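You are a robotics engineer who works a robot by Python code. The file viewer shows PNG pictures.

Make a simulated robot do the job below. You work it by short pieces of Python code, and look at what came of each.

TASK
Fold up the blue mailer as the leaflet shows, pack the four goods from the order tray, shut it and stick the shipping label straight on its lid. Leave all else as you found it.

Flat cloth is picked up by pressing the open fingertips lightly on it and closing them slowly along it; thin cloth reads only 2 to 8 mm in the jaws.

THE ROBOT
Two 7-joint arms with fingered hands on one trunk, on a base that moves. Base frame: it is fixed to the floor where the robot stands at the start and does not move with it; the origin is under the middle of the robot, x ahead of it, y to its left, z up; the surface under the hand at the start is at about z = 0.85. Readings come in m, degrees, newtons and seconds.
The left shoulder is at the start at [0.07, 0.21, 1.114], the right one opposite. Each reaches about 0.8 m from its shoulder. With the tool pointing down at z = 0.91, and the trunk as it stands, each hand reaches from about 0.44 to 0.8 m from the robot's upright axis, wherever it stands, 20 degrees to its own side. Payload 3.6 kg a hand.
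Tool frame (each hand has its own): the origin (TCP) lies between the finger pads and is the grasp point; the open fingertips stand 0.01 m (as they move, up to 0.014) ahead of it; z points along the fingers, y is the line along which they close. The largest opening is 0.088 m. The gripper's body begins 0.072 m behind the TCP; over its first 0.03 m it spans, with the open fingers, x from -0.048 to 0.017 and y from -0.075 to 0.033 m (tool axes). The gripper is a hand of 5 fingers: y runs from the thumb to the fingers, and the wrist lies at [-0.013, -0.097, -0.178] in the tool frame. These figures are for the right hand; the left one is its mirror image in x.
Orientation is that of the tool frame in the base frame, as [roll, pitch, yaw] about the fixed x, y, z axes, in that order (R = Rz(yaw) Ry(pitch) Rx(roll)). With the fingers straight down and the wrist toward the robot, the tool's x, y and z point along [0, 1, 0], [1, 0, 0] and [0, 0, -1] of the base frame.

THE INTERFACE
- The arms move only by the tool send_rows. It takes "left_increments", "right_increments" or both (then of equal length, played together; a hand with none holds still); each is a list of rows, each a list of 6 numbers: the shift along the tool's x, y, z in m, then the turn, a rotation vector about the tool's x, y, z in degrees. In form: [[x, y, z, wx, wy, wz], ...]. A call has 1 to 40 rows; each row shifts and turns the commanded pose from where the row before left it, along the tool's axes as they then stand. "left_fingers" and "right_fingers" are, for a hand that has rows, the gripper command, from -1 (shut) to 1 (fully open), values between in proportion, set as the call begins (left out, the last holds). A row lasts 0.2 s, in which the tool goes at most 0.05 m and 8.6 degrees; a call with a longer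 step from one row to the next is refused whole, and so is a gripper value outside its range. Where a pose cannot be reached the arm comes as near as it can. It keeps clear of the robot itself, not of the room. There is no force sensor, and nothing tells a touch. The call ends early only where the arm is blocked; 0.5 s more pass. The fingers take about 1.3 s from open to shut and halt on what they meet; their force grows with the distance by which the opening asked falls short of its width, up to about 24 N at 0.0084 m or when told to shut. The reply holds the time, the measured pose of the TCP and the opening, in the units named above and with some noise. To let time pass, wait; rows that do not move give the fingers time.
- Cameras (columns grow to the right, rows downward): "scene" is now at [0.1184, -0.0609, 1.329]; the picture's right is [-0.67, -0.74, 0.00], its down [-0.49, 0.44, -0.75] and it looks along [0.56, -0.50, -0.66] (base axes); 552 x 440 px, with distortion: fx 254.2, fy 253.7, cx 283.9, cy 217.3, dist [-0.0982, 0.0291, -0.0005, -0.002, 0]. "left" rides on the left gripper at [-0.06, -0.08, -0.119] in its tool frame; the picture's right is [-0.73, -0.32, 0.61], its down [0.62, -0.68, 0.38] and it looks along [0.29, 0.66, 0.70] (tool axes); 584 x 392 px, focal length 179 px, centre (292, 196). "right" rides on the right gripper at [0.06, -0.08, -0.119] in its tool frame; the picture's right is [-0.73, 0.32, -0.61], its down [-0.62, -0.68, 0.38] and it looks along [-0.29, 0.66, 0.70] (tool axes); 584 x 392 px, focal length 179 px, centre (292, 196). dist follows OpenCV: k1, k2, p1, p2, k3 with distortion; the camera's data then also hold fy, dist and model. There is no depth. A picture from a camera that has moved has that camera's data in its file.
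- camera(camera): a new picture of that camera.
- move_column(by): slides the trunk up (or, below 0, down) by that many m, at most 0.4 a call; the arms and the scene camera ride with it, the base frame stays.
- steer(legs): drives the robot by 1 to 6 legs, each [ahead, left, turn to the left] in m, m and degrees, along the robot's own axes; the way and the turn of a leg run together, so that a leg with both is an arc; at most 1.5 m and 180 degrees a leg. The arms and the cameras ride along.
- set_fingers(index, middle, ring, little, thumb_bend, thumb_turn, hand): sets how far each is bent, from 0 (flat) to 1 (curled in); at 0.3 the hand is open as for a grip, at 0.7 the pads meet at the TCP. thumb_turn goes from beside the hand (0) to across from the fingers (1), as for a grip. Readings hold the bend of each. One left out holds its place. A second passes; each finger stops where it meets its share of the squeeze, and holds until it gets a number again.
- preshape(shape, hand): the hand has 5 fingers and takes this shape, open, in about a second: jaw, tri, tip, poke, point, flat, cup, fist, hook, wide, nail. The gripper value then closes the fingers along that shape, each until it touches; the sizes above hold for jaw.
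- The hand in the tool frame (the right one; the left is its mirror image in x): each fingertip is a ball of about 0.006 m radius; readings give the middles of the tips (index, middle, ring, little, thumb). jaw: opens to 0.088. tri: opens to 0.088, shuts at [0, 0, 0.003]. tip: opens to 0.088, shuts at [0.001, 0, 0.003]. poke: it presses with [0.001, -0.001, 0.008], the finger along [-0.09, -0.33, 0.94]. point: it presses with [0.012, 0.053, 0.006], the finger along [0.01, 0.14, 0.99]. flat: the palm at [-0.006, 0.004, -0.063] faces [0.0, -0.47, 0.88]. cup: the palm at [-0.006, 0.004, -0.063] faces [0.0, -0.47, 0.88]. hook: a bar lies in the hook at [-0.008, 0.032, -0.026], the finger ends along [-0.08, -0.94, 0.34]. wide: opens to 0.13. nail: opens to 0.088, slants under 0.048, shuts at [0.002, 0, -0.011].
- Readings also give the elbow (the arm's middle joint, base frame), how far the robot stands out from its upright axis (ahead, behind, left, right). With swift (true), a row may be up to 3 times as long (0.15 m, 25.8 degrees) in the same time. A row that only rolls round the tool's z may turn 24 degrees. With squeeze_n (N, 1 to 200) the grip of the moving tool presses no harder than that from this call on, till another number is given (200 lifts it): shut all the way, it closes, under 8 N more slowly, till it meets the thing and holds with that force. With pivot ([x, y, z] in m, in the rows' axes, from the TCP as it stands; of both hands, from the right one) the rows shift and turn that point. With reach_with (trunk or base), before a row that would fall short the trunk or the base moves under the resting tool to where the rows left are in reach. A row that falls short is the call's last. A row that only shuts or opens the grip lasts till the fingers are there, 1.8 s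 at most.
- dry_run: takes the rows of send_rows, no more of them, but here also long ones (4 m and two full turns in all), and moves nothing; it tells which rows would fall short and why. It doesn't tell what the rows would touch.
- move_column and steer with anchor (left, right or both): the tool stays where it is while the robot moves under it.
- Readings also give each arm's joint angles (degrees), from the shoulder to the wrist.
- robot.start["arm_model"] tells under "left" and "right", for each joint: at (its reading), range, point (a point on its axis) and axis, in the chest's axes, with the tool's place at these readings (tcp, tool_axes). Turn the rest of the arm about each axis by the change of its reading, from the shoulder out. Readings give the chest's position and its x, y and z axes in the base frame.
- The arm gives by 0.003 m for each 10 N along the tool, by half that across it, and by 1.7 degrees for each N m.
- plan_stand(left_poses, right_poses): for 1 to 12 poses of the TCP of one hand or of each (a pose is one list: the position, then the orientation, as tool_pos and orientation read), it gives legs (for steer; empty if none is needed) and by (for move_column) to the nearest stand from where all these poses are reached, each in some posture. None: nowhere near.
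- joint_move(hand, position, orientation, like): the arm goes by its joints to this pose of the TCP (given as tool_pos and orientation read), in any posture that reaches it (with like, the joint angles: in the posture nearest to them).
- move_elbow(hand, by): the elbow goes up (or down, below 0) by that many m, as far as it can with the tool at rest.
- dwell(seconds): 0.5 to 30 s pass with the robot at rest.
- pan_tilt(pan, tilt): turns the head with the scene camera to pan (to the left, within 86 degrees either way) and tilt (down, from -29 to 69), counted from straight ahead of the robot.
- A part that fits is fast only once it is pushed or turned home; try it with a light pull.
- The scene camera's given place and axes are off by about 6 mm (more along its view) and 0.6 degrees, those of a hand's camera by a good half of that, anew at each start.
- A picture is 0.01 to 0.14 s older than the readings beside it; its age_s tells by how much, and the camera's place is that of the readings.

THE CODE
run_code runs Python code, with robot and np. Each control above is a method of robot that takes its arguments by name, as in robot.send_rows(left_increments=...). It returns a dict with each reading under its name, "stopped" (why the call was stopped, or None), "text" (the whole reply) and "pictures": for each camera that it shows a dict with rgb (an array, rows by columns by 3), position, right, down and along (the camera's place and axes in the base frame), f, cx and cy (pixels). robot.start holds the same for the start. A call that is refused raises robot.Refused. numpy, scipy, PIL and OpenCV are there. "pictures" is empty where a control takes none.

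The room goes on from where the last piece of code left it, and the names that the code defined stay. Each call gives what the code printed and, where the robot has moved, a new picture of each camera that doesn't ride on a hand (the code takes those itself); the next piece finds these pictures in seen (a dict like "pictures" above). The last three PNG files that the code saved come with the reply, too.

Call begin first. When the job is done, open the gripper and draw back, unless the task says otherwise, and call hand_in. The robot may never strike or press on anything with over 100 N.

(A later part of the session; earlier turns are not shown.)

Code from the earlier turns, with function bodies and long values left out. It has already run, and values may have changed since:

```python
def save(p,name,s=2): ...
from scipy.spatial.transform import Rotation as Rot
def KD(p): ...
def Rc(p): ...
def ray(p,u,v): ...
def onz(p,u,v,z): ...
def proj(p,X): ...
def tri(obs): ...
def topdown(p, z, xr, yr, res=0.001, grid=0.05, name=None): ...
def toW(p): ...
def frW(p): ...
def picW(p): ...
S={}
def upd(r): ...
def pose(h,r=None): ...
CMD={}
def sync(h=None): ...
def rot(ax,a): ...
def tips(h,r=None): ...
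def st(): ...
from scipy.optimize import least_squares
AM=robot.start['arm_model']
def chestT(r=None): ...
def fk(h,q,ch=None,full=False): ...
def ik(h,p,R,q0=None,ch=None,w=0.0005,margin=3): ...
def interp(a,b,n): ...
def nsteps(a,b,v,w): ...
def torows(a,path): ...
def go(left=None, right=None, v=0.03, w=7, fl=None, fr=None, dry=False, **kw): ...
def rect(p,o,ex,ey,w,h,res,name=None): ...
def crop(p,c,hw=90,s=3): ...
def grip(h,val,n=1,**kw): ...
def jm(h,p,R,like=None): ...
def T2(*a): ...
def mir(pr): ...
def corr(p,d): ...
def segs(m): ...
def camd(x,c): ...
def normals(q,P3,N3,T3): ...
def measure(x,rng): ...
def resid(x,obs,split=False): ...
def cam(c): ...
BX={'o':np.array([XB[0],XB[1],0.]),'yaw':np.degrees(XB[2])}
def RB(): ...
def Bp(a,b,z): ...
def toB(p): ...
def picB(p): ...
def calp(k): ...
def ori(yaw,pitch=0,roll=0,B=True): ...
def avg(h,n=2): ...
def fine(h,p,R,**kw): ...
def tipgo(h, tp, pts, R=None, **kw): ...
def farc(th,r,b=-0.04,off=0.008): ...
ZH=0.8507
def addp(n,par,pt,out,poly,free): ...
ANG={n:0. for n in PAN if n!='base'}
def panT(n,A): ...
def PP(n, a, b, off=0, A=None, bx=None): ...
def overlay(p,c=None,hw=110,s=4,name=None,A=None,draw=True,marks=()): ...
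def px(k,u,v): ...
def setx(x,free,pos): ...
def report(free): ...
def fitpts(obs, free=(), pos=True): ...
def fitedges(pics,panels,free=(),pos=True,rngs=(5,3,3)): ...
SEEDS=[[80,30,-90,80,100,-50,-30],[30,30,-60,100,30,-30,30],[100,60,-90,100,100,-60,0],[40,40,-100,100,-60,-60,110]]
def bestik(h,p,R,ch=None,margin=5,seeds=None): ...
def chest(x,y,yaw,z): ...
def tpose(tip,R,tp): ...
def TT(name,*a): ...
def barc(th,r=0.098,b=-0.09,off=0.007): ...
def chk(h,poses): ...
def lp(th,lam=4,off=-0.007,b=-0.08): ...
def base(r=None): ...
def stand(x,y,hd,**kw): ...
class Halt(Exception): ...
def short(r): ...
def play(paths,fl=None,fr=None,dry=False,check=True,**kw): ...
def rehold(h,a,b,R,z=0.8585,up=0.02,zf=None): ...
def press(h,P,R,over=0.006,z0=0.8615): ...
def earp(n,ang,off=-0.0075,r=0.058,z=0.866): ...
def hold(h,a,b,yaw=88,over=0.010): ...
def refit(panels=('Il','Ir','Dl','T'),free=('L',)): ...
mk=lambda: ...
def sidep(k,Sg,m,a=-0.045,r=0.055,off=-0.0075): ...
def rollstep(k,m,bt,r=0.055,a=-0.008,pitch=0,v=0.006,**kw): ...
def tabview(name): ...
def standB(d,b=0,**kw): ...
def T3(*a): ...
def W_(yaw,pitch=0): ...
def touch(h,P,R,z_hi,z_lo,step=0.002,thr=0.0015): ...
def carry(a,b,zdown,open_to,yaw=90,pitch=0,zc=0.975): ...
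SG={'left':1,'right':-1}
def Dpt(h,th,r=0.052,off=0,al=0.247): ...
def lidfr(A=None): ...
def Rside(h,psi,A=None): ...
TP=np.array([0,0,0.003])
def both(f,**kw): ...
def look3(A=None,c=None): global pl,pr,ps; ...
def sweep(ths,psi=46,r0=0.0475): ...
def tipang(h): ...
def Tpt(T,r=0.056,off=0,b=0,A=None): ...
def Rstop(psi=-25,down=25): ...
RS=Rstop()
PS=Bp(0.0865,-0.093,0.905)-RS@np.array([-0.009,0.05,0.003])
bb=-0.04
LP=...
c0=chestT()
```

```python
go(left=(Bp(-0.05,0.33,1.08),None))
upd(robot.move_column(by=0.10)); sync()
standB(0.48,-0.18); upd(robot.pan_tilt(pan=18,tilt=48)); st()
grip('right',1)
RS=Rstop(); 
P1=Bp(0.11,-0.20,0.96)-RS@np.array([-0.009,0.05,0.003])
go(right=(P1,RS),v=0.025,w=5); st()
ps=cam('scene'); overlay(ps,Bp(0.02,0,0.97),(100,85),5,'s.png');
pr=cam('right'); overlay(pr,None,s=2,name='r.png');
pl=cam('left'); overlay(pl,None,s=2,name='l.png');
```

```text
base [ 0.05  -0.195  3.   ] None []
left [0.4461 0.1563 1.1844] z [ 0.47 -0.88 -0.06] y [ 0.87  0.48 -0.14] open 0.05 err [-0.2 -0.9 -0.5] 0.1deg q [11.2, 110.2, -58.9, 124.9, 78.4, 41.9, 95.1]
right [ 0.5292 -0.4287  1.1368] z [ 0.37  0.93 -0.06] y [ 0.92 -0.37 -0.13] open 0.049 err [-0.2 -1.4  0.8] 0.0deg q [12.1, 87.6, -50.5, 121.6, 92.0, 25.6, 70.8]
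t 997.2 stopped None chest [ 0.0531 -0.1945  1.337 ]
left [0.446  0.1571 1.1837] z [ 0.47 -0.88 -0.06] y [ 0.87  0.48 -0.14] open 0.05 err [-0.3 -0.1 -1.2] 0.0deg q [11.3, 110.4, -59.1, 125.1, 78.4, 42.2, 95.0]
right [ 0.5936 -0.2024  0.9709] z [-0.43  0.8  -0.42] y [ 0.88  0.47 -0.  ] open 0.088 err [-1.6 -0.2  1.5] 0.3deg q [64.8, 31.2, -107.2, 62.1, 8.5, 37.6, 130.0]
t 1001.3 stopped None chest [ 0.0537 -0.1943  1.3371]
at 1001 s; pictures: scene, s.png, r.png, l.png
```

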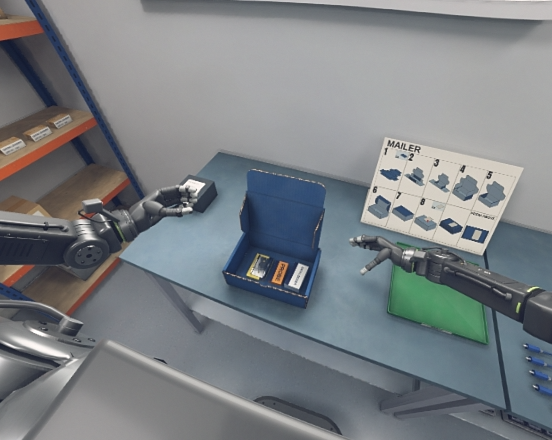

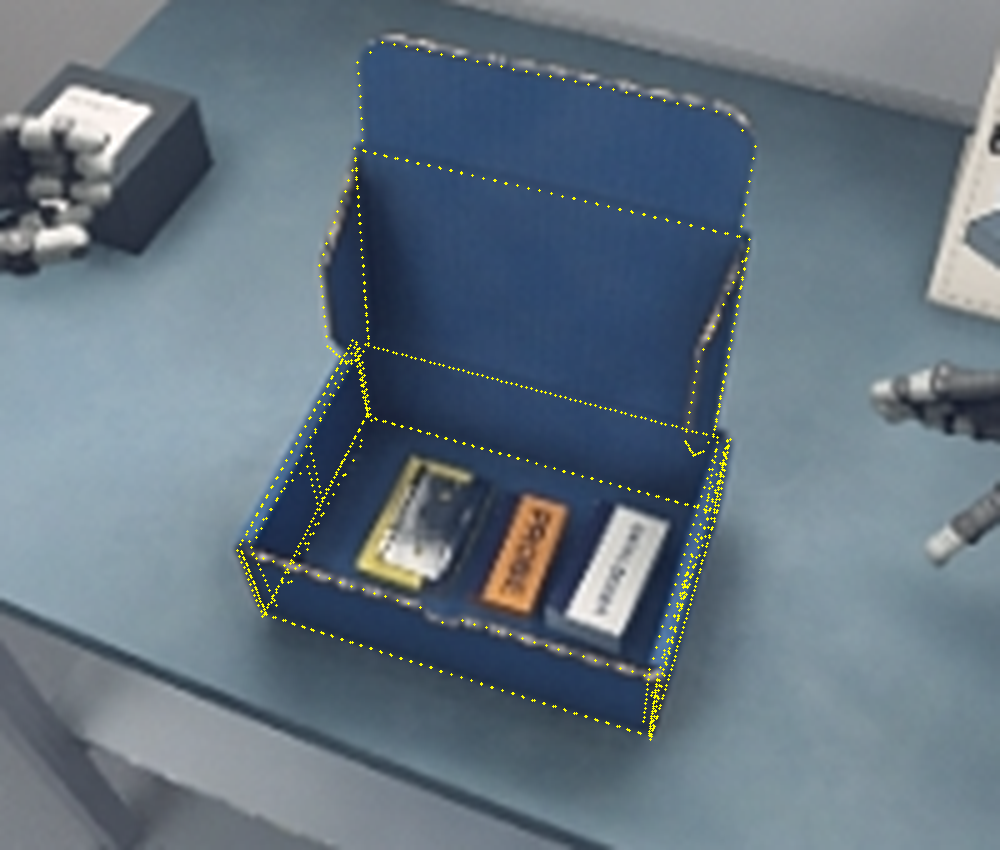

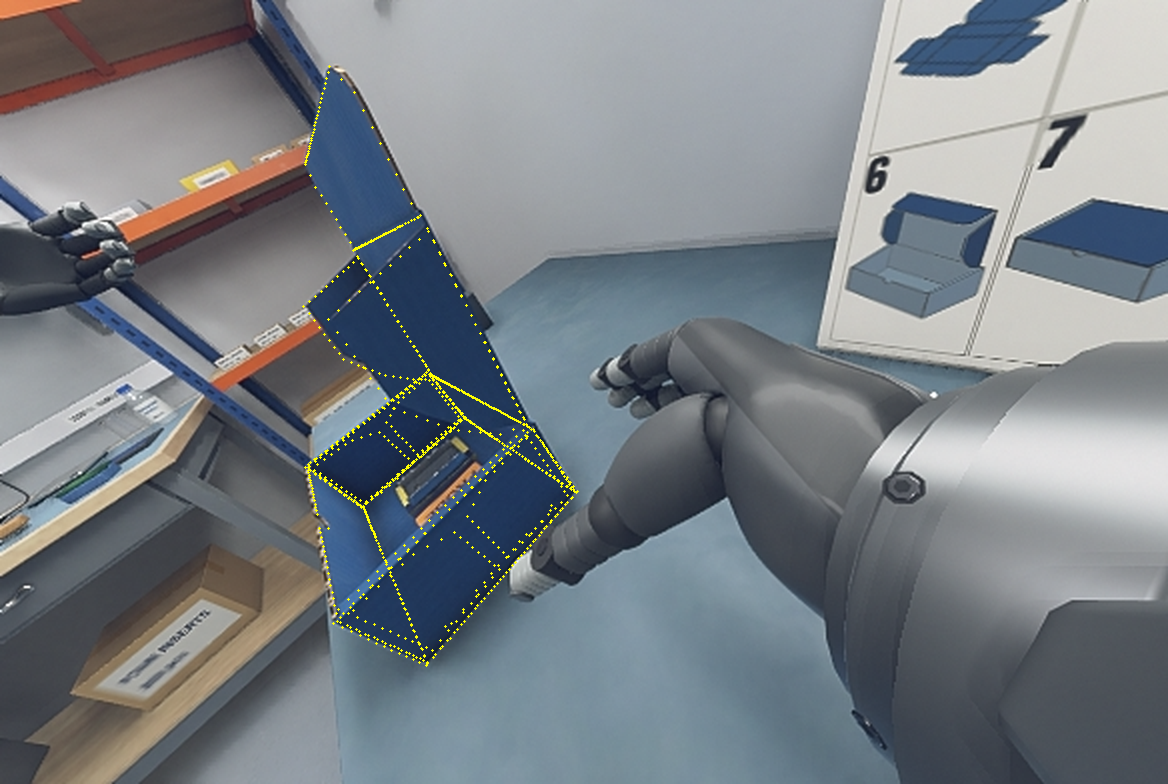

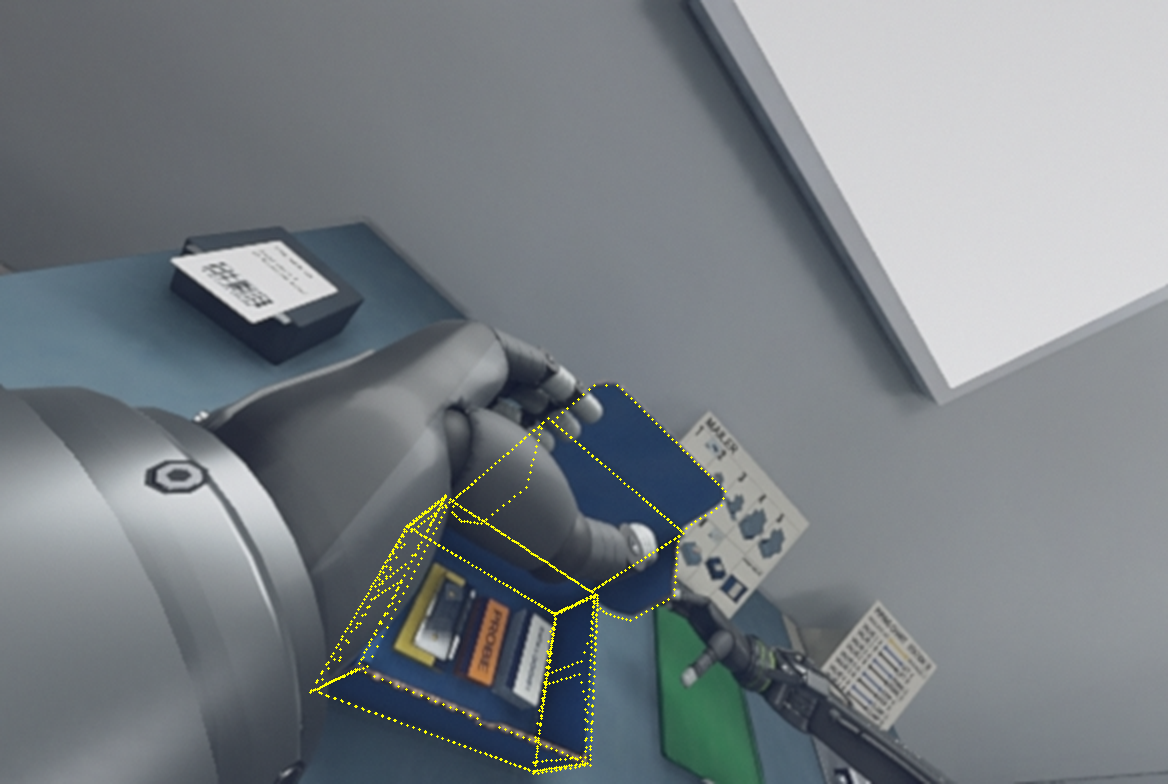

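```python
ti=np.array(S['r']['right_fingertips'][0]); print(S['r']['right_fingertips'])
def stoppose(a=0.0875,b=-0.092,z=0.915): return Bp(a,b,z)-RS@ti
go(right=(stoppose(0.102,-0.15,0.92),RS),v=0.02); CMD['right']=avg('right',1)
go(right=(stoppose(0.10,-0.092,0.915),RS),v=0.012); CMD['right']=avg('right',1)
go(right=(stoppose(),RS),v=0.004); print(np.round([toB(t) for t in tips('right')],4))
P=Tpt(0,0.125,b=bb); R=ori(0,8)
q,e1,e2=ik('left',P,R,[91,42,-98,105,43,-65,77],margin=12); print(np.round(q),e1,e2)
go(left=(Bp(-0.05,0.12,1.24),None))
try:
    go(left=(P,R),v=0.025,w=6,fl=0.05/0.044-1)
except Halt as e: print(e)
st()
ps=cam('scene'); overlay(ps,Bp(0.02,0,1.0),(100,85),5,'s.png');
pr=cam('right'); overlay(pr,None,s=2,name='r.png');
pl=cam('left'); overlay(pl,None,s=2,name='l.png');
```

```text
[[0.0048, 0.0495, 0.0023], [-0.009, 0.0485, 0.0037], [-0.0236, 0.0514, -0.0007], [-0.0369, 0.0477, -0.0168], [0.0001, -0.0502, 0.0014]]
[[ 0.0898 -0.0911  0.9134]
 [ 0.0904 -0.096   0.8998]
 [ 0.0973 -0.1039  0.8884]
 [ 0.1025 -0.1238  0.883 ]
 [ 0.0002 -0.1361  0.9089]]
[ 98.  43. -96. 105.  54. -69.  71.] 2.5662646799977298e-09 6.219177381817304e-06
left [ 0.6407 -0.0217  1.1984] z [ 0.14  0.01 -0.99] y [0.99 0.05 0.14] open 0.05 err [ 1.  -2.3  0.1] 0.1deg q [104.4, 42.3, -104.0, 105.8, 55.6, -65.2, 74.2]
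right [ 0.5716 -0.1025  0.9101] z [-0.43  0.8  -0.42] y [0.88 0.47 0.  ] open 0.0865 err [ 1.8 -2.6 -1.5] 0.4deg q [55.5, 13.4, -104.4, 45.9, 11.2, 35.1, 123.9]
t 1013.7 stopped None chest [ 0.0557 -0.1932  1.3388]
at 1014 s; pictures: scene, s.png, r.png, l.png
```

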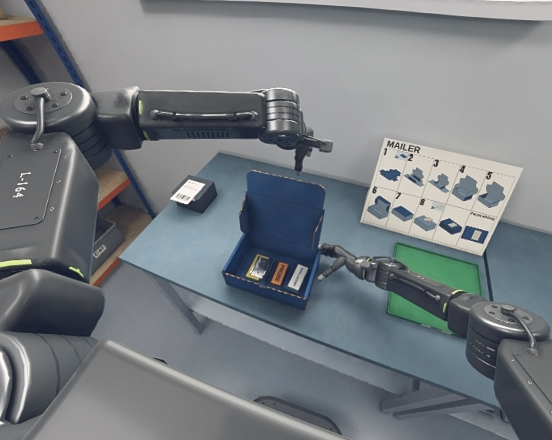

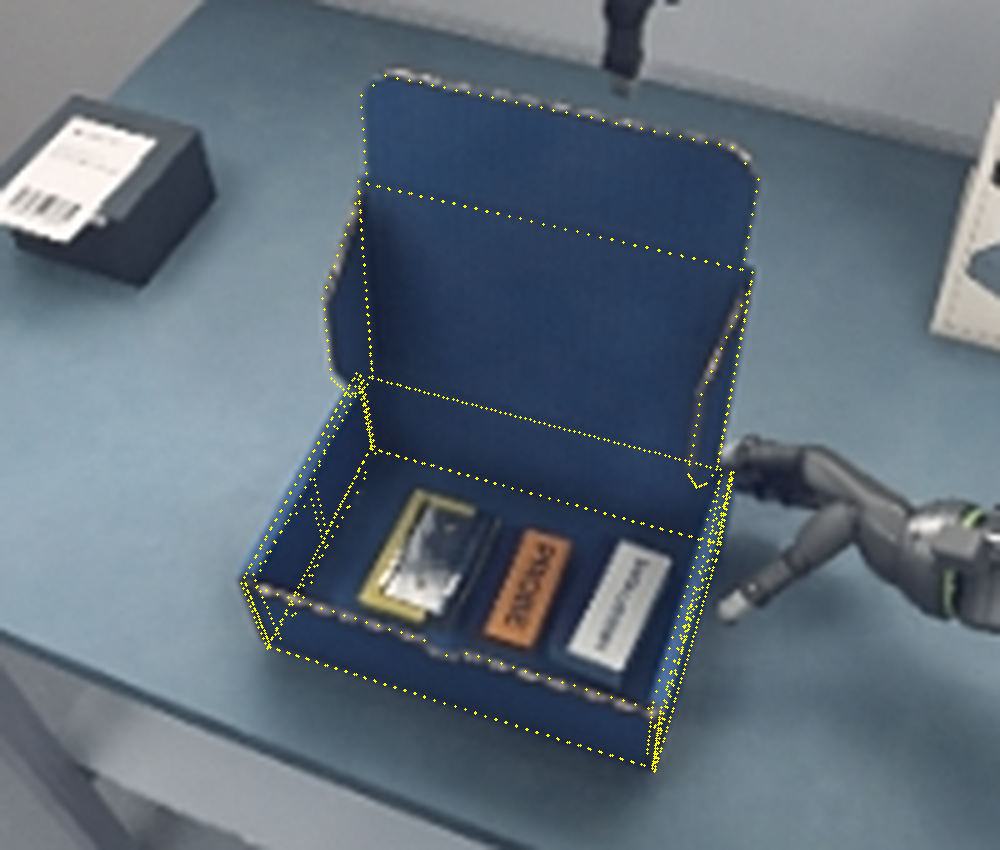

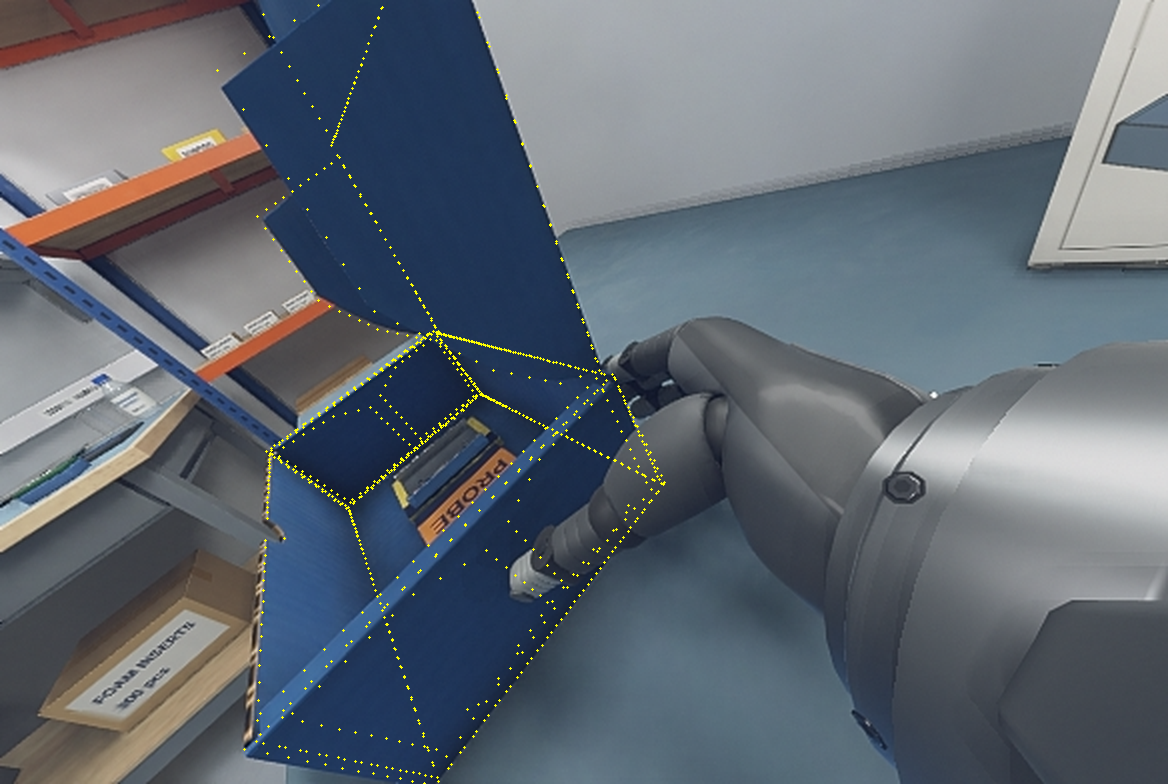

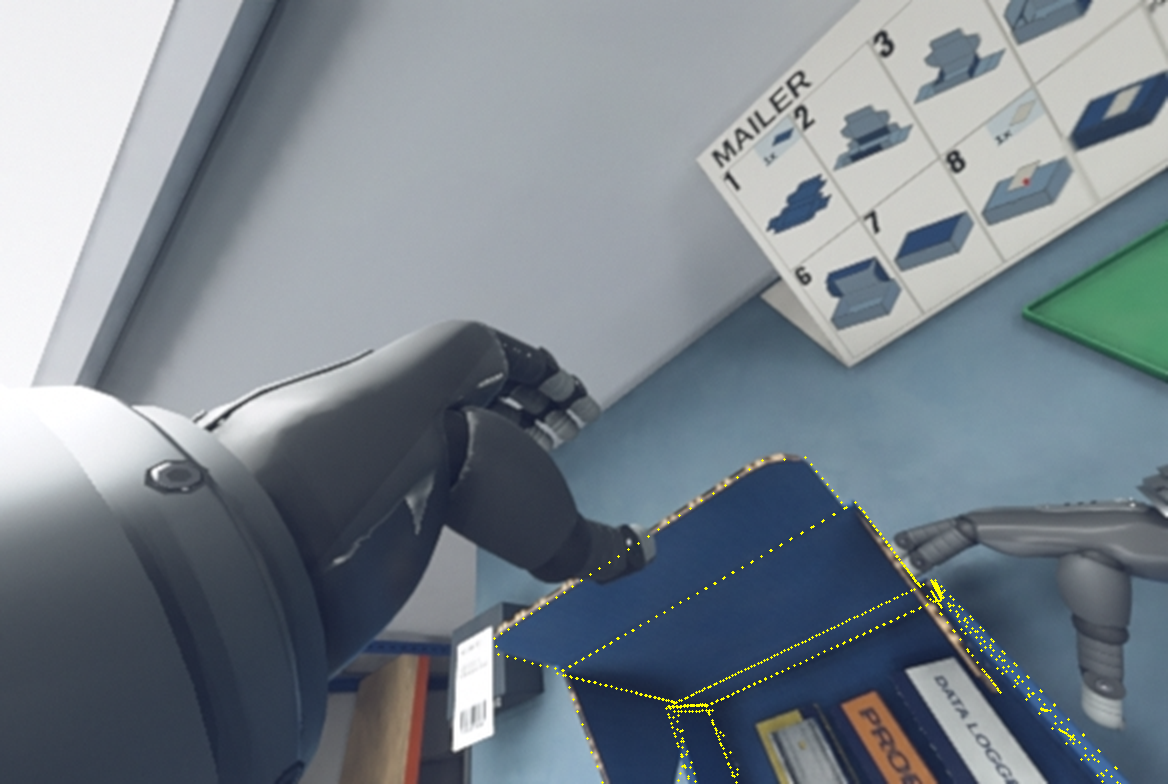

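```python
CMD['left']=avg('left',1)
R=ori(0,6)
go(left=(Tpt(0,0.056,b=bb)-R@TP,R),v=0.012)
grip('left',-1,squeeze_n=8); upd(robot.dwell(seconds=0.5)); print(S['r']['left_fingertips'])
sched=[(6,13,-5),(12,19,-4),(20,25,-4),(28,30,-4),(36,35,-4),(44,39,-4),(50,42,-4),(56,44,-4)]
go(left=[(Tpt(T,0.056,b=bb,A={'L':L})-ori(0,p_)@TP,ori(0,p_)) for T,p_,L in sched],v=0.005,w=3); st()
ANG.update(T=56,L=-4)
def look4():
    global ps,pl,pr
    ps=cam('scene'); overlay(ps,Bp(0.0,0,0.98),(90,85),5,'s.png');
    pr=cam('right'); overlay(pr,None,s=2,name='r.png');
    pl=cam('left'); overlay(pl,None,s=2,name='l.png');
look4()
```

```text
[[-0.0058, 0.0008, 0.0032], [0.0091, 0.0007, 0.0025], [0.0238, 0.0004, 0.001], [0.0359, 0.0029, -0.0101], [0.0, -0.0108, 0.0029]]
left [ 0.5687 -0.0213  1.1177] z [ 0.69  0.05 -0.72] y [0.72 0.04 0.69] open 0.0001 err [-2.3  1.8  4.2] 0.5deg q [71.4, 50.9, -104.0, 129.3, -20.6, -81.6, 102.1]
right [ 0.5709 -0.102   0.9106] z [-0.43  0.8  -0.42] y [0.88 0.47 0.  ] open 0.0854 err [ 1.1 -2.  -1. ] 0.5deg q [55.8, 13.5, -104.7, 46.2, 11.4, 35.0, 124.1]
t 1023.0 stopped None chest [ 0.0525 -0.1942  1.3361]
at 1023 s; pictures: scene, s.png, r.png, l.png
```

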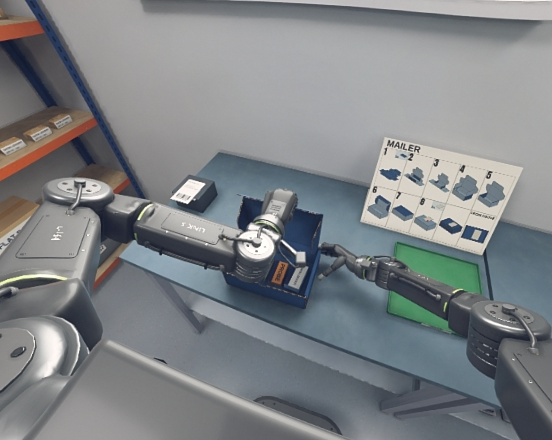

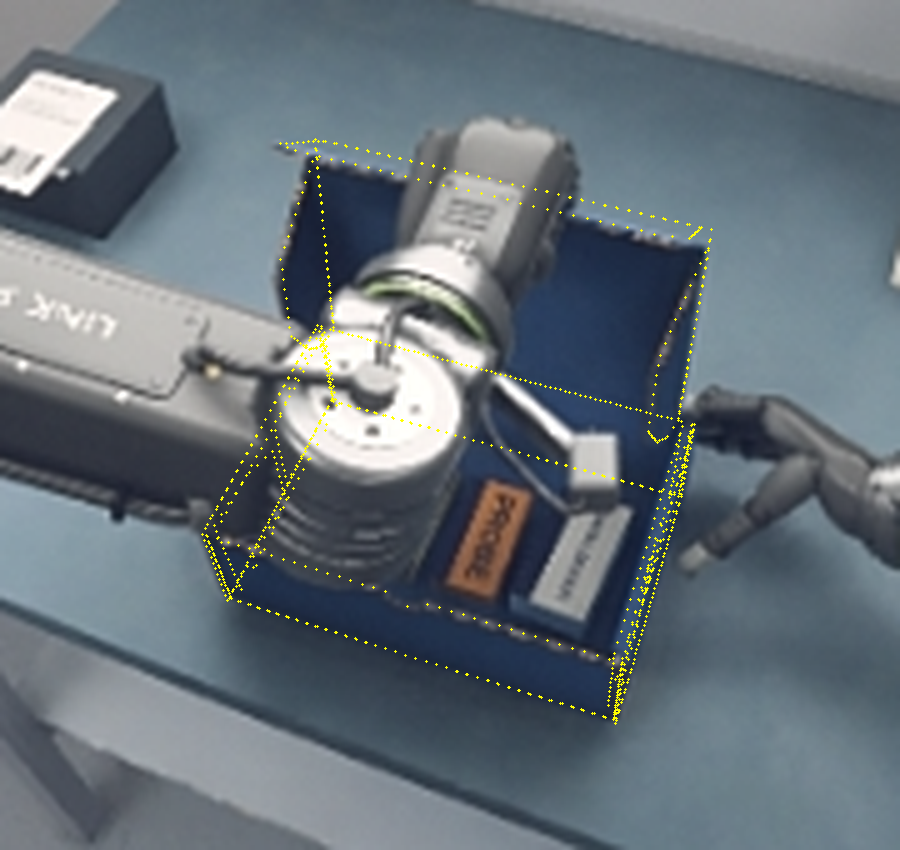

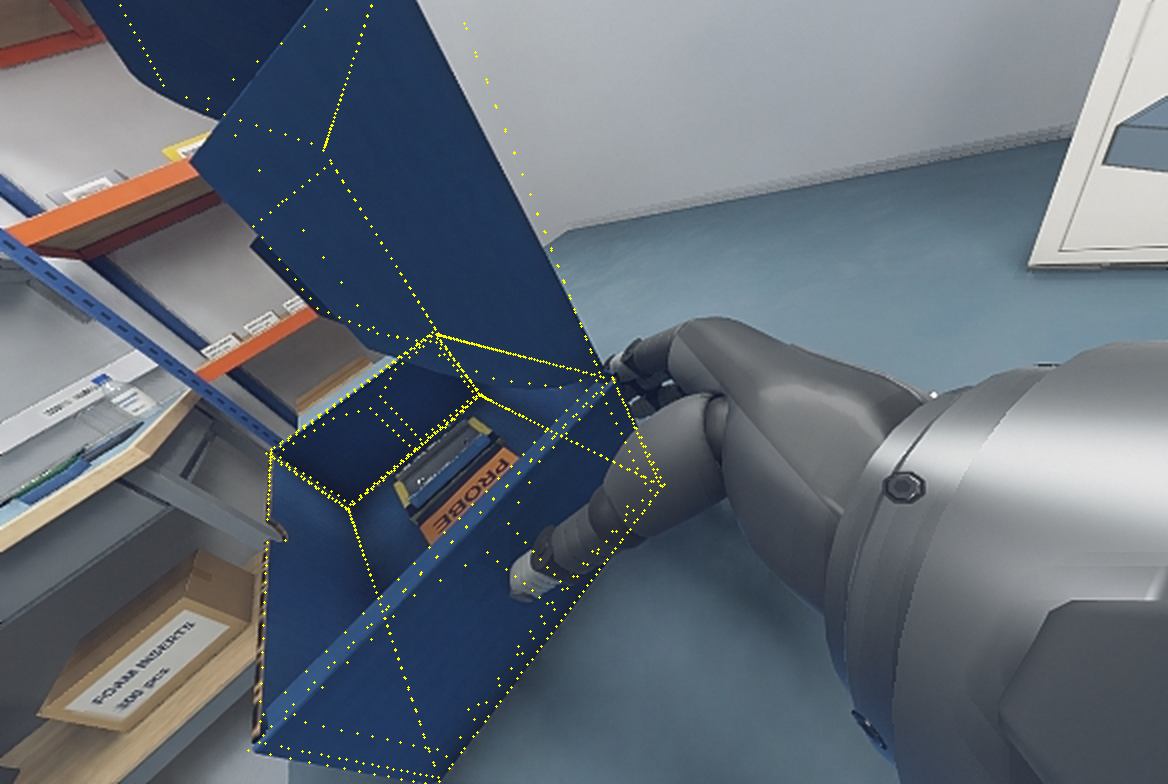

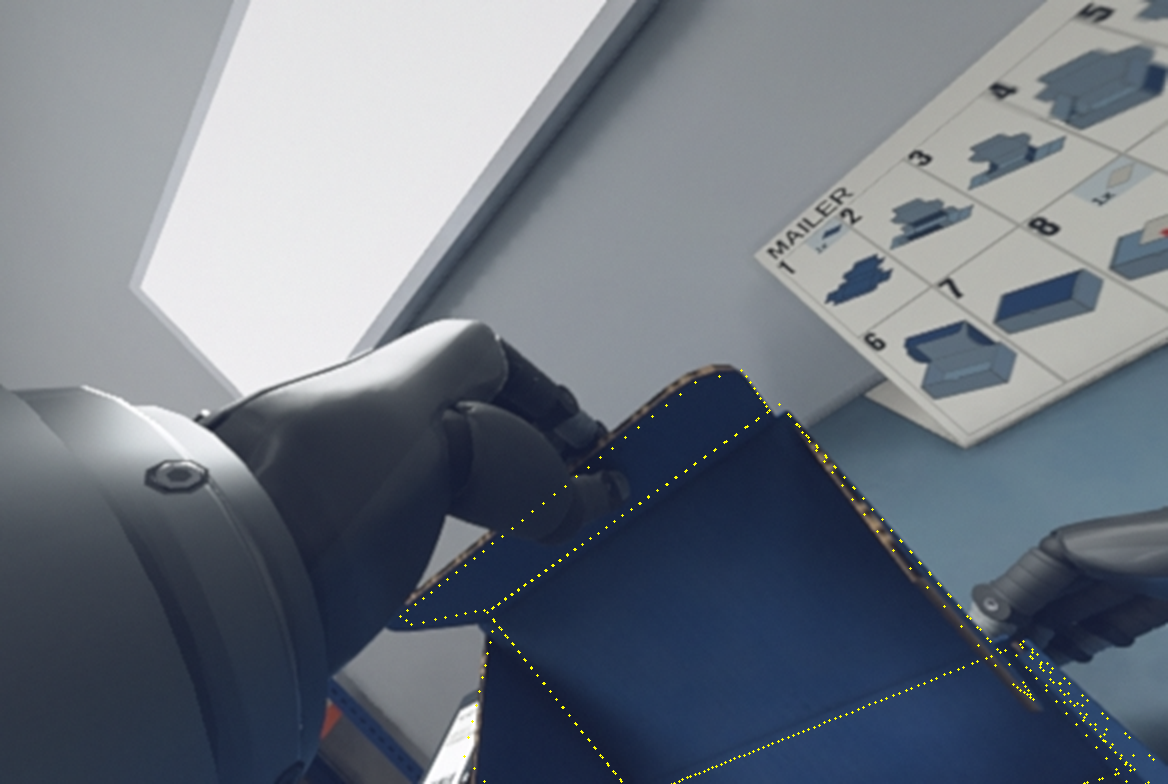

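```python
fitpts([('s',707,246,'L',0.302,-0.11),('s',304,156,'L',0.302,0.11),('l',787,411,'L',0.302,-0.11),('r',191,158,'Dr',0.273,-0.177),('r',251,243,'Dl',0.273,0.177),('l',733,367,'T',0.36,-0.1035),('s',275,147,'T',0.368,0.098)],free=('L','T'),pos=False)
print(S['r']['left_elbow'],toW(S['r']['left_elbow']))
def swivel(h,P,R,q0,q1s):
    rg=np.array(AM[h]['range']); ch=chestT(); q=np.array(q0,float)
    for q1 in q1s:
        def f(x):
            PP_,RR=fk(h,np.r_[q1,x],ch); return np.r_[(PP_-P)*10,Rot.from_matrix(RR@R.T).as_rotvec()]
        s=least_squares(f,q[1:],x_scale=50); q=np.r_[q1,s.x]; print(np.round(q),round(s.cost,6))
swivel('left',*CMD['left'],S['r']['left_joint angles'],[70,55,40,25,10,-5,-20])
def tipin(h,n,i):
    R,t=panT(n,ANG); return np.round(R.T@(RB().T@(tips(h)[i]-BX['o']-[0,0,ZH])-t),4)
print([tipin('left','T',i) for i in (0,1,2,4)])
```

```text
box [0.5192 0.0142] 3.09 {'L': 1.6, 'T': 44.9}
[-0.3  0.5 -0.1 -0.2  0.7 -0.2 -7.4 -5.1 -4.5  0.2  0.8 -1.3 -0.3  1. ]
[0.19, -0.3572, 1.2619] [0.3018 0.2491 1.2619]
[  70.   50. -103.  128.  -21.  -80.  102.] 0.0
[ 55.  51. -86. 128. -23. -77.  93.] 0.0
[ 40.  49. -69. 128. -25. -72.  83.] 0.0
[ 25.  43. -52. 128. -27. -67.  71.] 0.0
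[ 10.  29. -33. 128. -26. -58.  52.] 0.0
[ -5. -22.  -0. 128.  -2. -41. -20.] 0.000113
[-20. -46.  -0. 128.  21. -17. -66.] 0.103781
[array([ 0.3513, -0.0439, -0.0081]), array([ 0.3499, -0.0294, -0.0075]), array([ 0.3538, -0.016 , -0.0081]), array([ 0.3525, -0.0393,  0.0033])]
at 1023 s; pictures: none, as the robot has not moved
```

```python
r=upd(robot.move_elbow(hand='left',by=-0.14)); print(short(r)); st()
CMD['left']=(pose('left')[0]-[0,0,0.002],CMD['left'][1])
upd(robot.set_fingers(thumb_bend=0.35,hand='left')); print(S['r']['left_fingertips'],S['r']['left_bend'])
tf=np.array(S['r']['left_fingertips'][1]); print(tipin('left','T',1))
def tpath(seq,r0=0.048,b=-0.029,tool=None):
    out=[]
    for T,L,p_,r in seq:
        R=ori(0,p_); out.append((Tpt(T,r,-0.0072,b,{'L':L})-R@(tf if tool is None else tool),R))
    return out
go(left=tpath([(54,0,42,0.048),(62,0,42,0.047),(70,0,42,0.0465),(78,0,42,0.046),(86,0,42,0.045)]),v=0.005,w=3); st()
ANG.update(T=84,L=0); print(tipin('left','T',1))
look4()
```

```text
[]
left [ 0.5689 -0.0217  1.1174] z [ 0.69  0.03 -0.72] y [0.72 0.04 0.69] open 0.0001 err [-2.2  1.4  3.9] 0.2deg q [22.3, 42.2, -48.3, 129.4, -26.2, -66.5, 68.5]
right [ 0.5711 -0.1021  0.9104] z [-0.43  0.8  -0.42] y [0.88 0.47 0.  ] open 0.0854 err [ 1.3 -2.2 -1.2] 0.4deg q [55.9, 13.5, -104.7, 46.3, 11.4, 35.0, 124.1]
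t 1024.7 stopped None chest [ 0.0528 -0.1943  1.3359]
[[-0.0056, 0.0003, 0.0028], [0.0095, 0.002, 0.0032], [0.0217, 0.0019, -0.0008], [0.0352, 0.002, -0.0097], [0.0039, -0.0443, 0.0017]] [0.71, 0.71, 0.71, 0.72, 0.36, 1.0]
[ 0.3473 -0.0297 -0.0043]
left [ 0.5572 -0.0223  1.0859] z [ 0.66  0.04 -0.75] y [0.75 0.04 0.67] open 0.0303 err [-0.7  0.  -3.1] 0.3deg q [18.4, 42.2, -49.0, 128.2, -29.0, -65.4, 70.4]
right [ 0.5724 -0.102   0.9108] z [-0.43  0.8  -0.42] y [0.88 0.47 0.  ] open 0.0854 err [ 2.6 -2.1 -0.8] 0.4deg q [55.9, 13.6, -104.6, 46.5, 11.4, 34.8, 124.1]
t 1029.0 stopped None chest [ 0.0545 -0.1937  1.3361]
[ 0.3475 -0.029  -0.0025]
at 1029 s; pictures: scene, s.png, r.png, l.png
```

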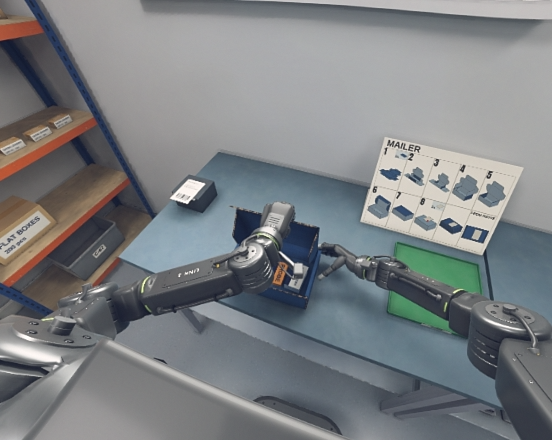

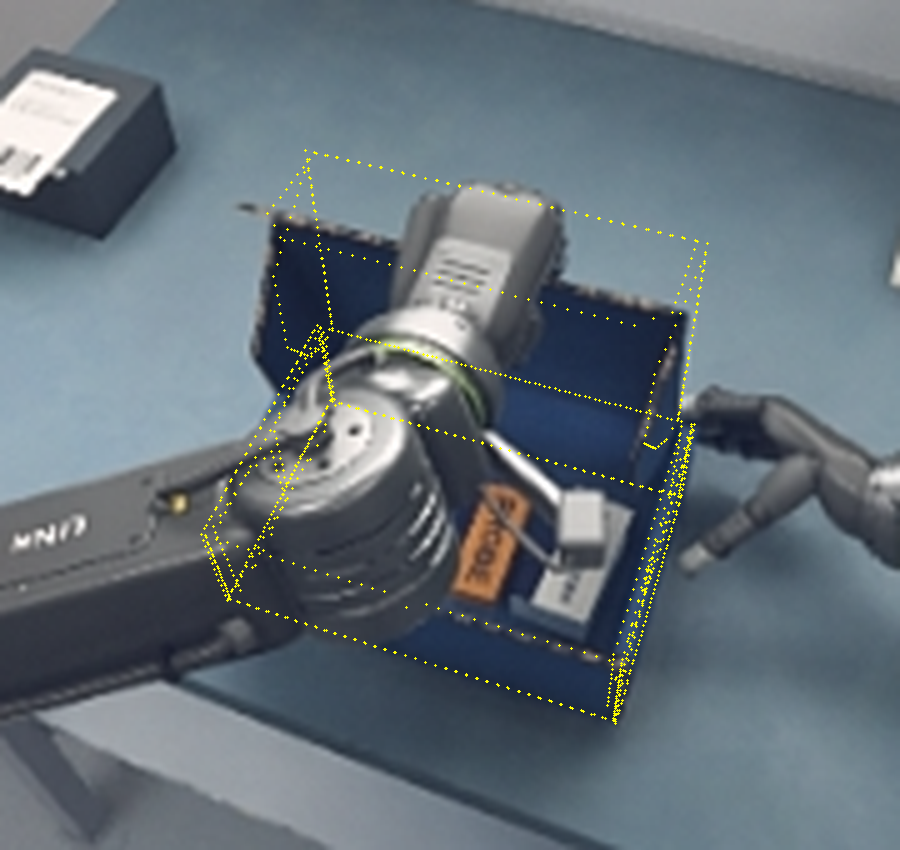

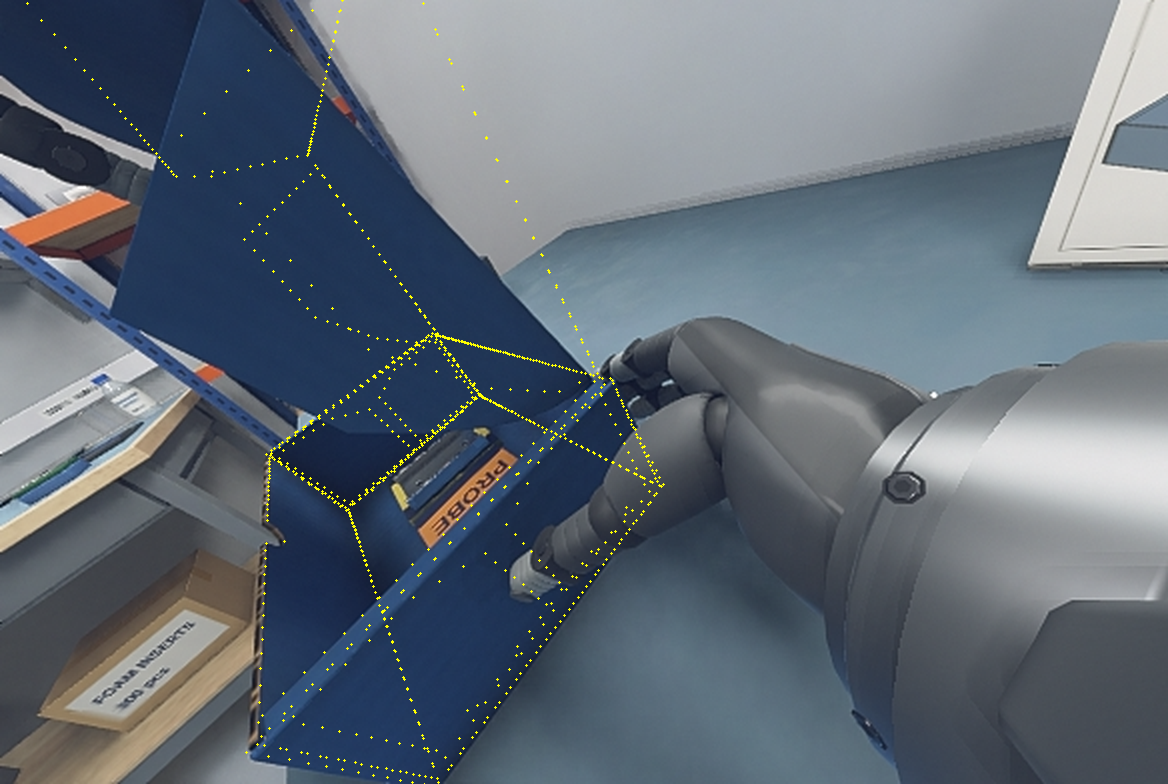

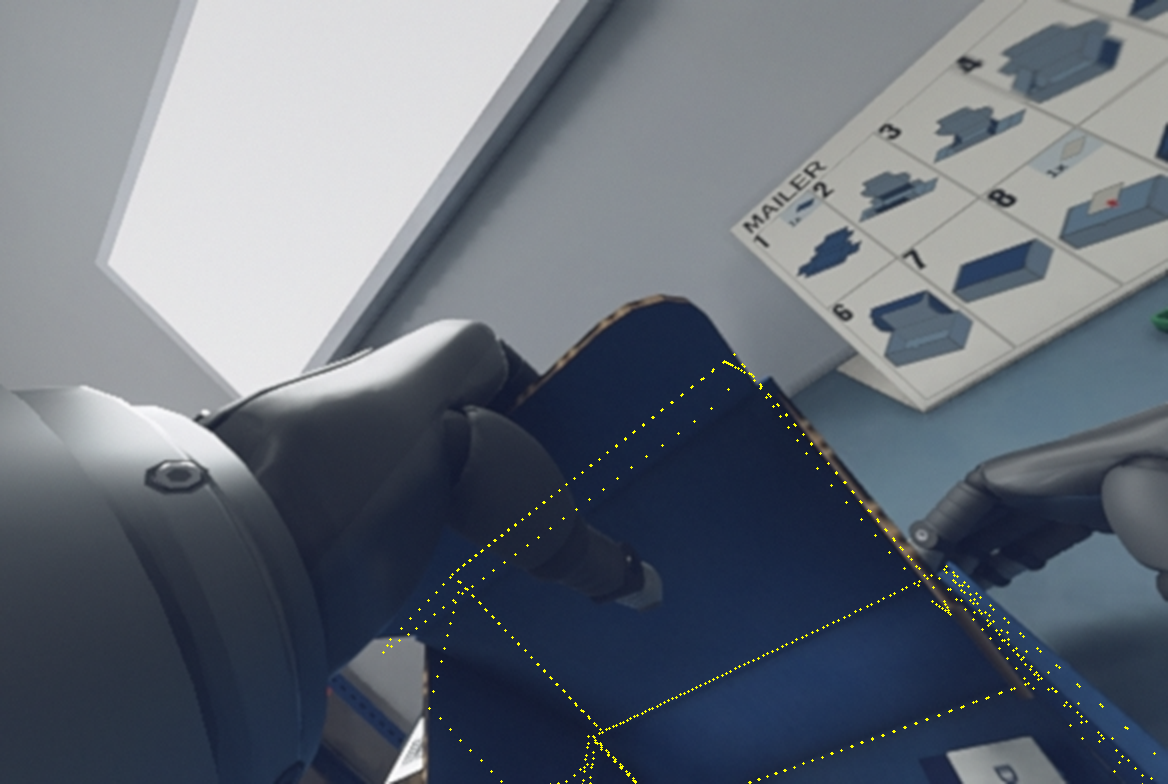

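```python
ANG.update(L=18,T=28)
fitpts([('s',688,312,'L',0.302,-0.11),('s',273,216,'L',0.302,0.11),('l',771,377,'L',0.302,-0.11),('r',110,315,'Dr',0.273,-0.177),('l',672,297,'T',0.366,-0.098),('s',238,206,'T',0.368,0.098)],free=('L','T'),pos=False)
print([tipin('left','T',i) for i in (0,1,2,4)])
go(left=tpath([(70,0,42,0.0465),(55,0,40,0.048),(40,-1,36,0.052),(25,-2,30,0.058),(15,-2,25,0.062)]),v=0.007,w=3); st()
upd(robot.dwell(seconds=1))
ANG.update(L=3,T=18)
look4()
```

```text
box [0.5192 0.0142] 3.09 {'L': 17.3, 'T': 24.8}
[-0.5  0.5 -0.4 -0.6  0.2  3.   9.7 -0.5 -5.5  4.9  0.2  0. ]
[array([ 0.3132, -0.0441, -0.007 ]), array([ 0.3129, -0.029 , -0.0087]), array([ 0.3169, -0.0168, -0.0085]), array([ 0.313 , -0.0346,  0.0376])]
left [ 0.6032 -0.0202  1.1366] z [ 0.42  0.02 -0.91] y [0.91 0.05 0.42] open 0.0301 err [ 0.4 -0.3 -3.5] 0.3deg q [38.2, 37.8, -44.5, 122.8, 6.7, -79.8, 54.3]
right [ 0.5727 -0.1021  0.9106] z [-0.43  0.8  -0.42] y [0.88 0.47 0.  ] open 0.0854 err [ 2.9 -2.1 -1. ] 0.4deg q [55.8, 13.7, -104.6, 46.6, 11.4, 34.8, 124.0]
t 1031.9 stopped None chest [ 0.0552 -0.1938  1.3365]
at 1033 s; pictures: scene, s.png, r.png, l.png
```

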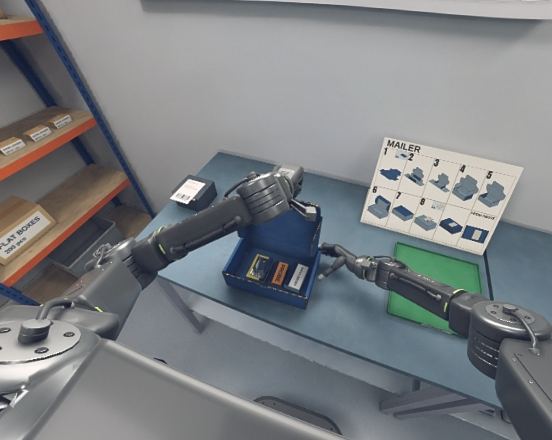

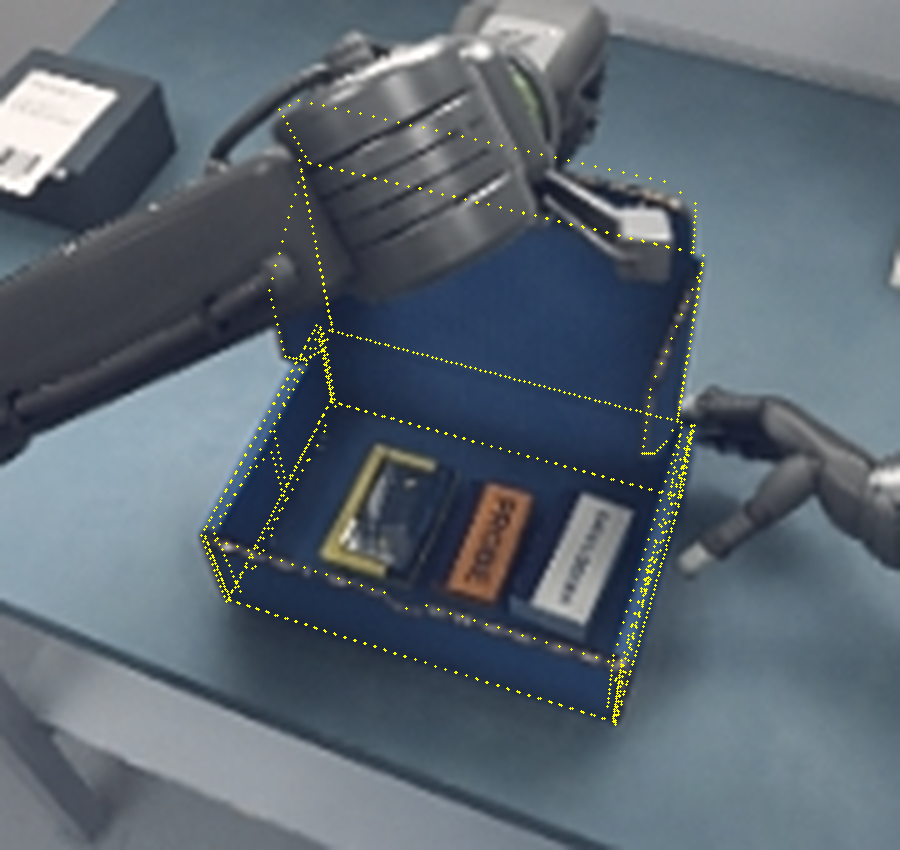

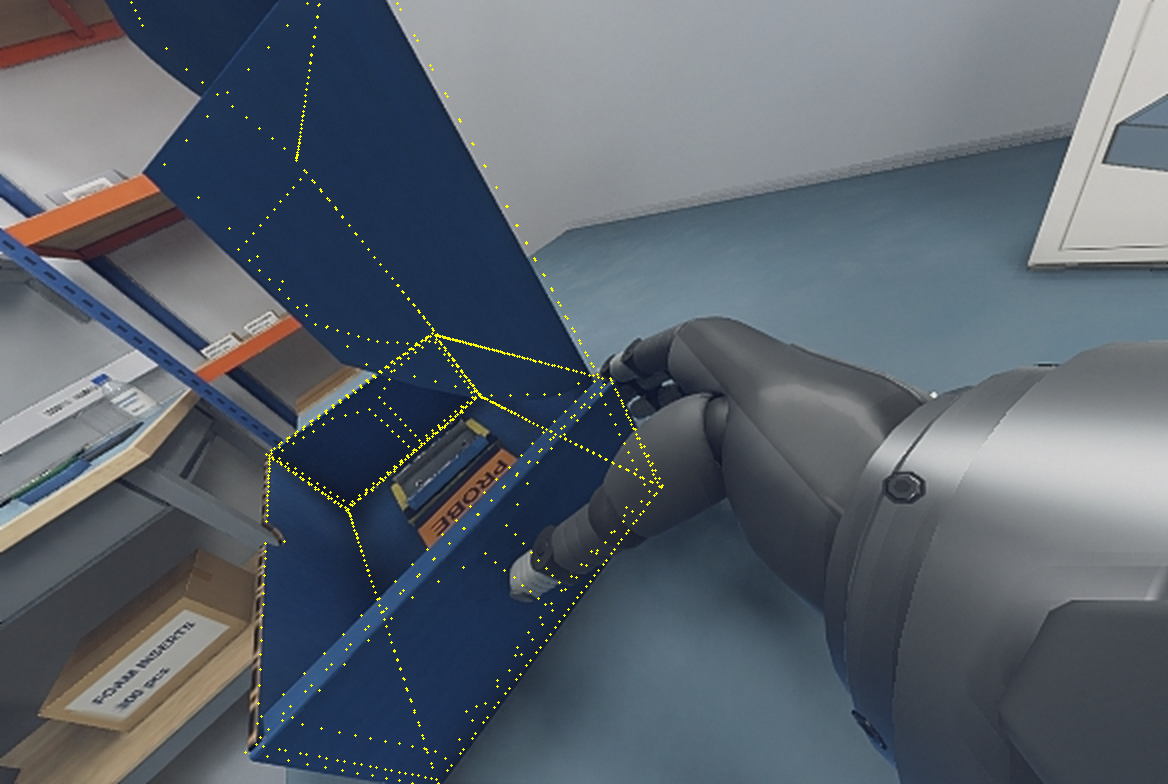

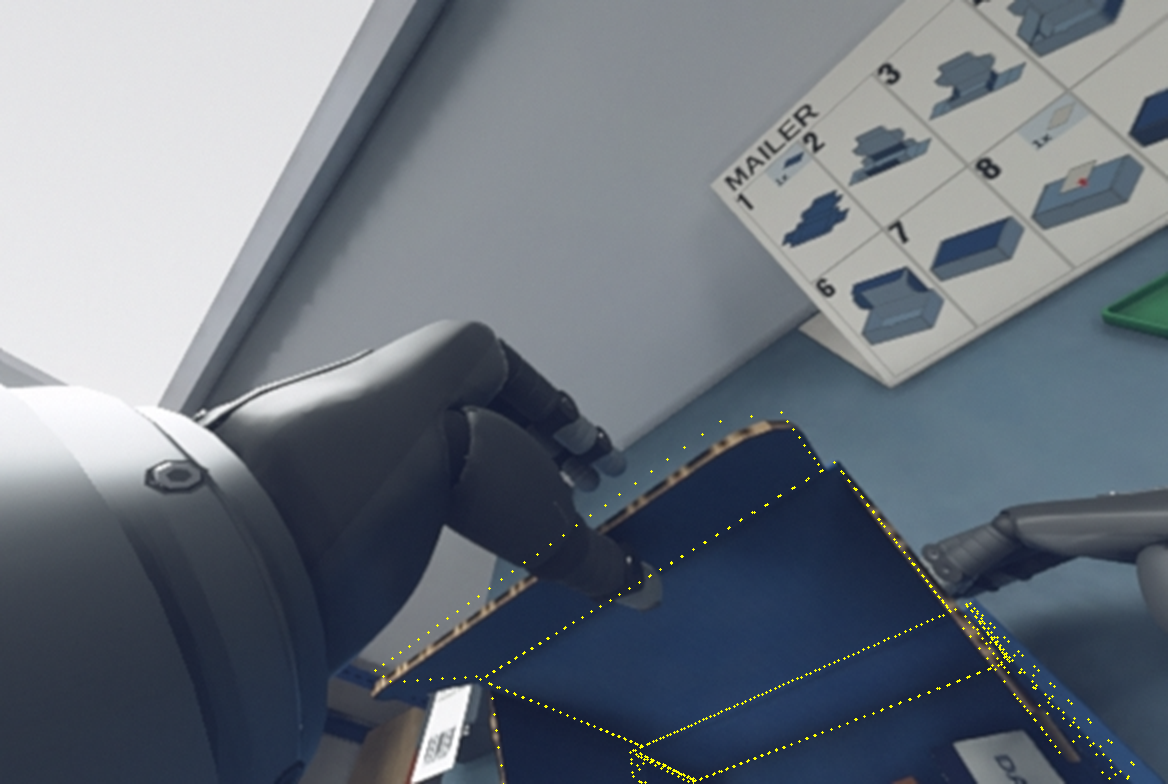

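```python
fitpts([('s',703,258,'L',0.302,-0.11),('l',837,461,'L',0.302,-0.11),('r',146,173,'Dr',0.273,-0.177),('l',785,423,'T',0.366,-0.098),('l',374,692,'T',0.368,0.098),('l',1075,760,'Dr',0.215,-0.177),('r',342,365,'Dr',0.215,-0.177)],free=('L','T','Dr'),pos=False)
T0,L0=ANG['T'],ANG['L']
sched=[(T0+8,36,L0-1),(40,41,1),(50,46,-1),(60,51,-3),(70,55,-4),(80,58,-5),(90,60,-6)]
W1=[(Tpt(T,0.055,b=bb,A={'L':L})-ori(0,p_)@TP,ori(0,p_)) for T,p_,L in sched]
chk('left',W1)
R=ori(0,32)
grip('left',0.03/0.044-1)
go(left=(Tpt(T0,0.057,b=bb)-R@TP,R),v=0.008)
grip('left',-1,squeeze_n=12); upd(robot.dwell(seconds=0.5)); print(S['r']['left_fingertips']); print([tipin('left','T',i) for i in (0,1,2,4)]); st()
go(left=W1,v=0.005,w=3,dry=True);
```

```text
box [0.5192 0.0142] 3.09 {'L': 4.1, 'T': 21.2, 'Dr': 94.8}
[-0.2  0.2  1.   2.9  4.6 -0.6 -8.7  4.2 -1.   3.  -0.4 -2.1 12.3  3.3]
  ik [ 34.  45. -55. 131. -12. -75.  68.] 0.0 0.0
  ik [ 31.  46. -56. 130. -21. -72.  72.] 0.0 0.0
  ik [ 28.  46. -57. 129. -30. -69.  77.] 0.0 0.0
  ik [ 25.  45. -59. 127. -40. -66.  82.] 0.0 0.0
  ik [ 23.  45. -60. 124. -48. -65.  87.] 0.0 0.0
  ik [ 22.  45. -61. 122. -55. -64.  91.] 0.0 0.0
  ik [ 21.  44. -61. 119. -60. -63.  95.] 0.0 0.0
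[[-0.0041, 0.001, 0.0022], [0.0085, 0.0023, 0.0019], [0.0232, 0.0023, -0.0003], [0.0358, 0.004, -0.0094], [-0.0001, -0.0075, 0.0028]]
[array([ 0.356 , -0.0454,  0.    ]), array([ 0.3565, -0.0328, -0.0012]), array([ 0.3586, -0.0181, -0.0008]), array([ 0.3542, -0.0414,  0.0083])]
left [ 0.5718 -0.0243  1.127 ] z [ 0.52  0.03 -0.85] y [0.85 0.05 0.52] open 0.0 err [ 0.8 -1.2 -4. ] 0.5deg q [30.1, 40.7, -46.0, 130.3, -5.7, -76.9, 59.5]
right [ 0.5726 -0.102   0.9107] z [-0.43  0.8  -0.42] y [0.88 0.47 0.  ] open 0.0854 err [ 2.8 -2.1 -0.9] 0.4deg q [55.8, 13.6, -104.6, 46.5, 11.4, 34.8, 124.0]
t 1037.7 stopped None chest [ 0.055  -0.1937  1.3365]
every row is in reach
left fingertips at the last pose, as now bent (base frame): [[0.41, -0.672, 1.081], [0.411, -0.659, 1.082], [0.411, -0.644, 1.083], [0.404, -0.631, 1.089], [0.406, -0.667, 1.072]]
at 1038 s; pictures: scene
```

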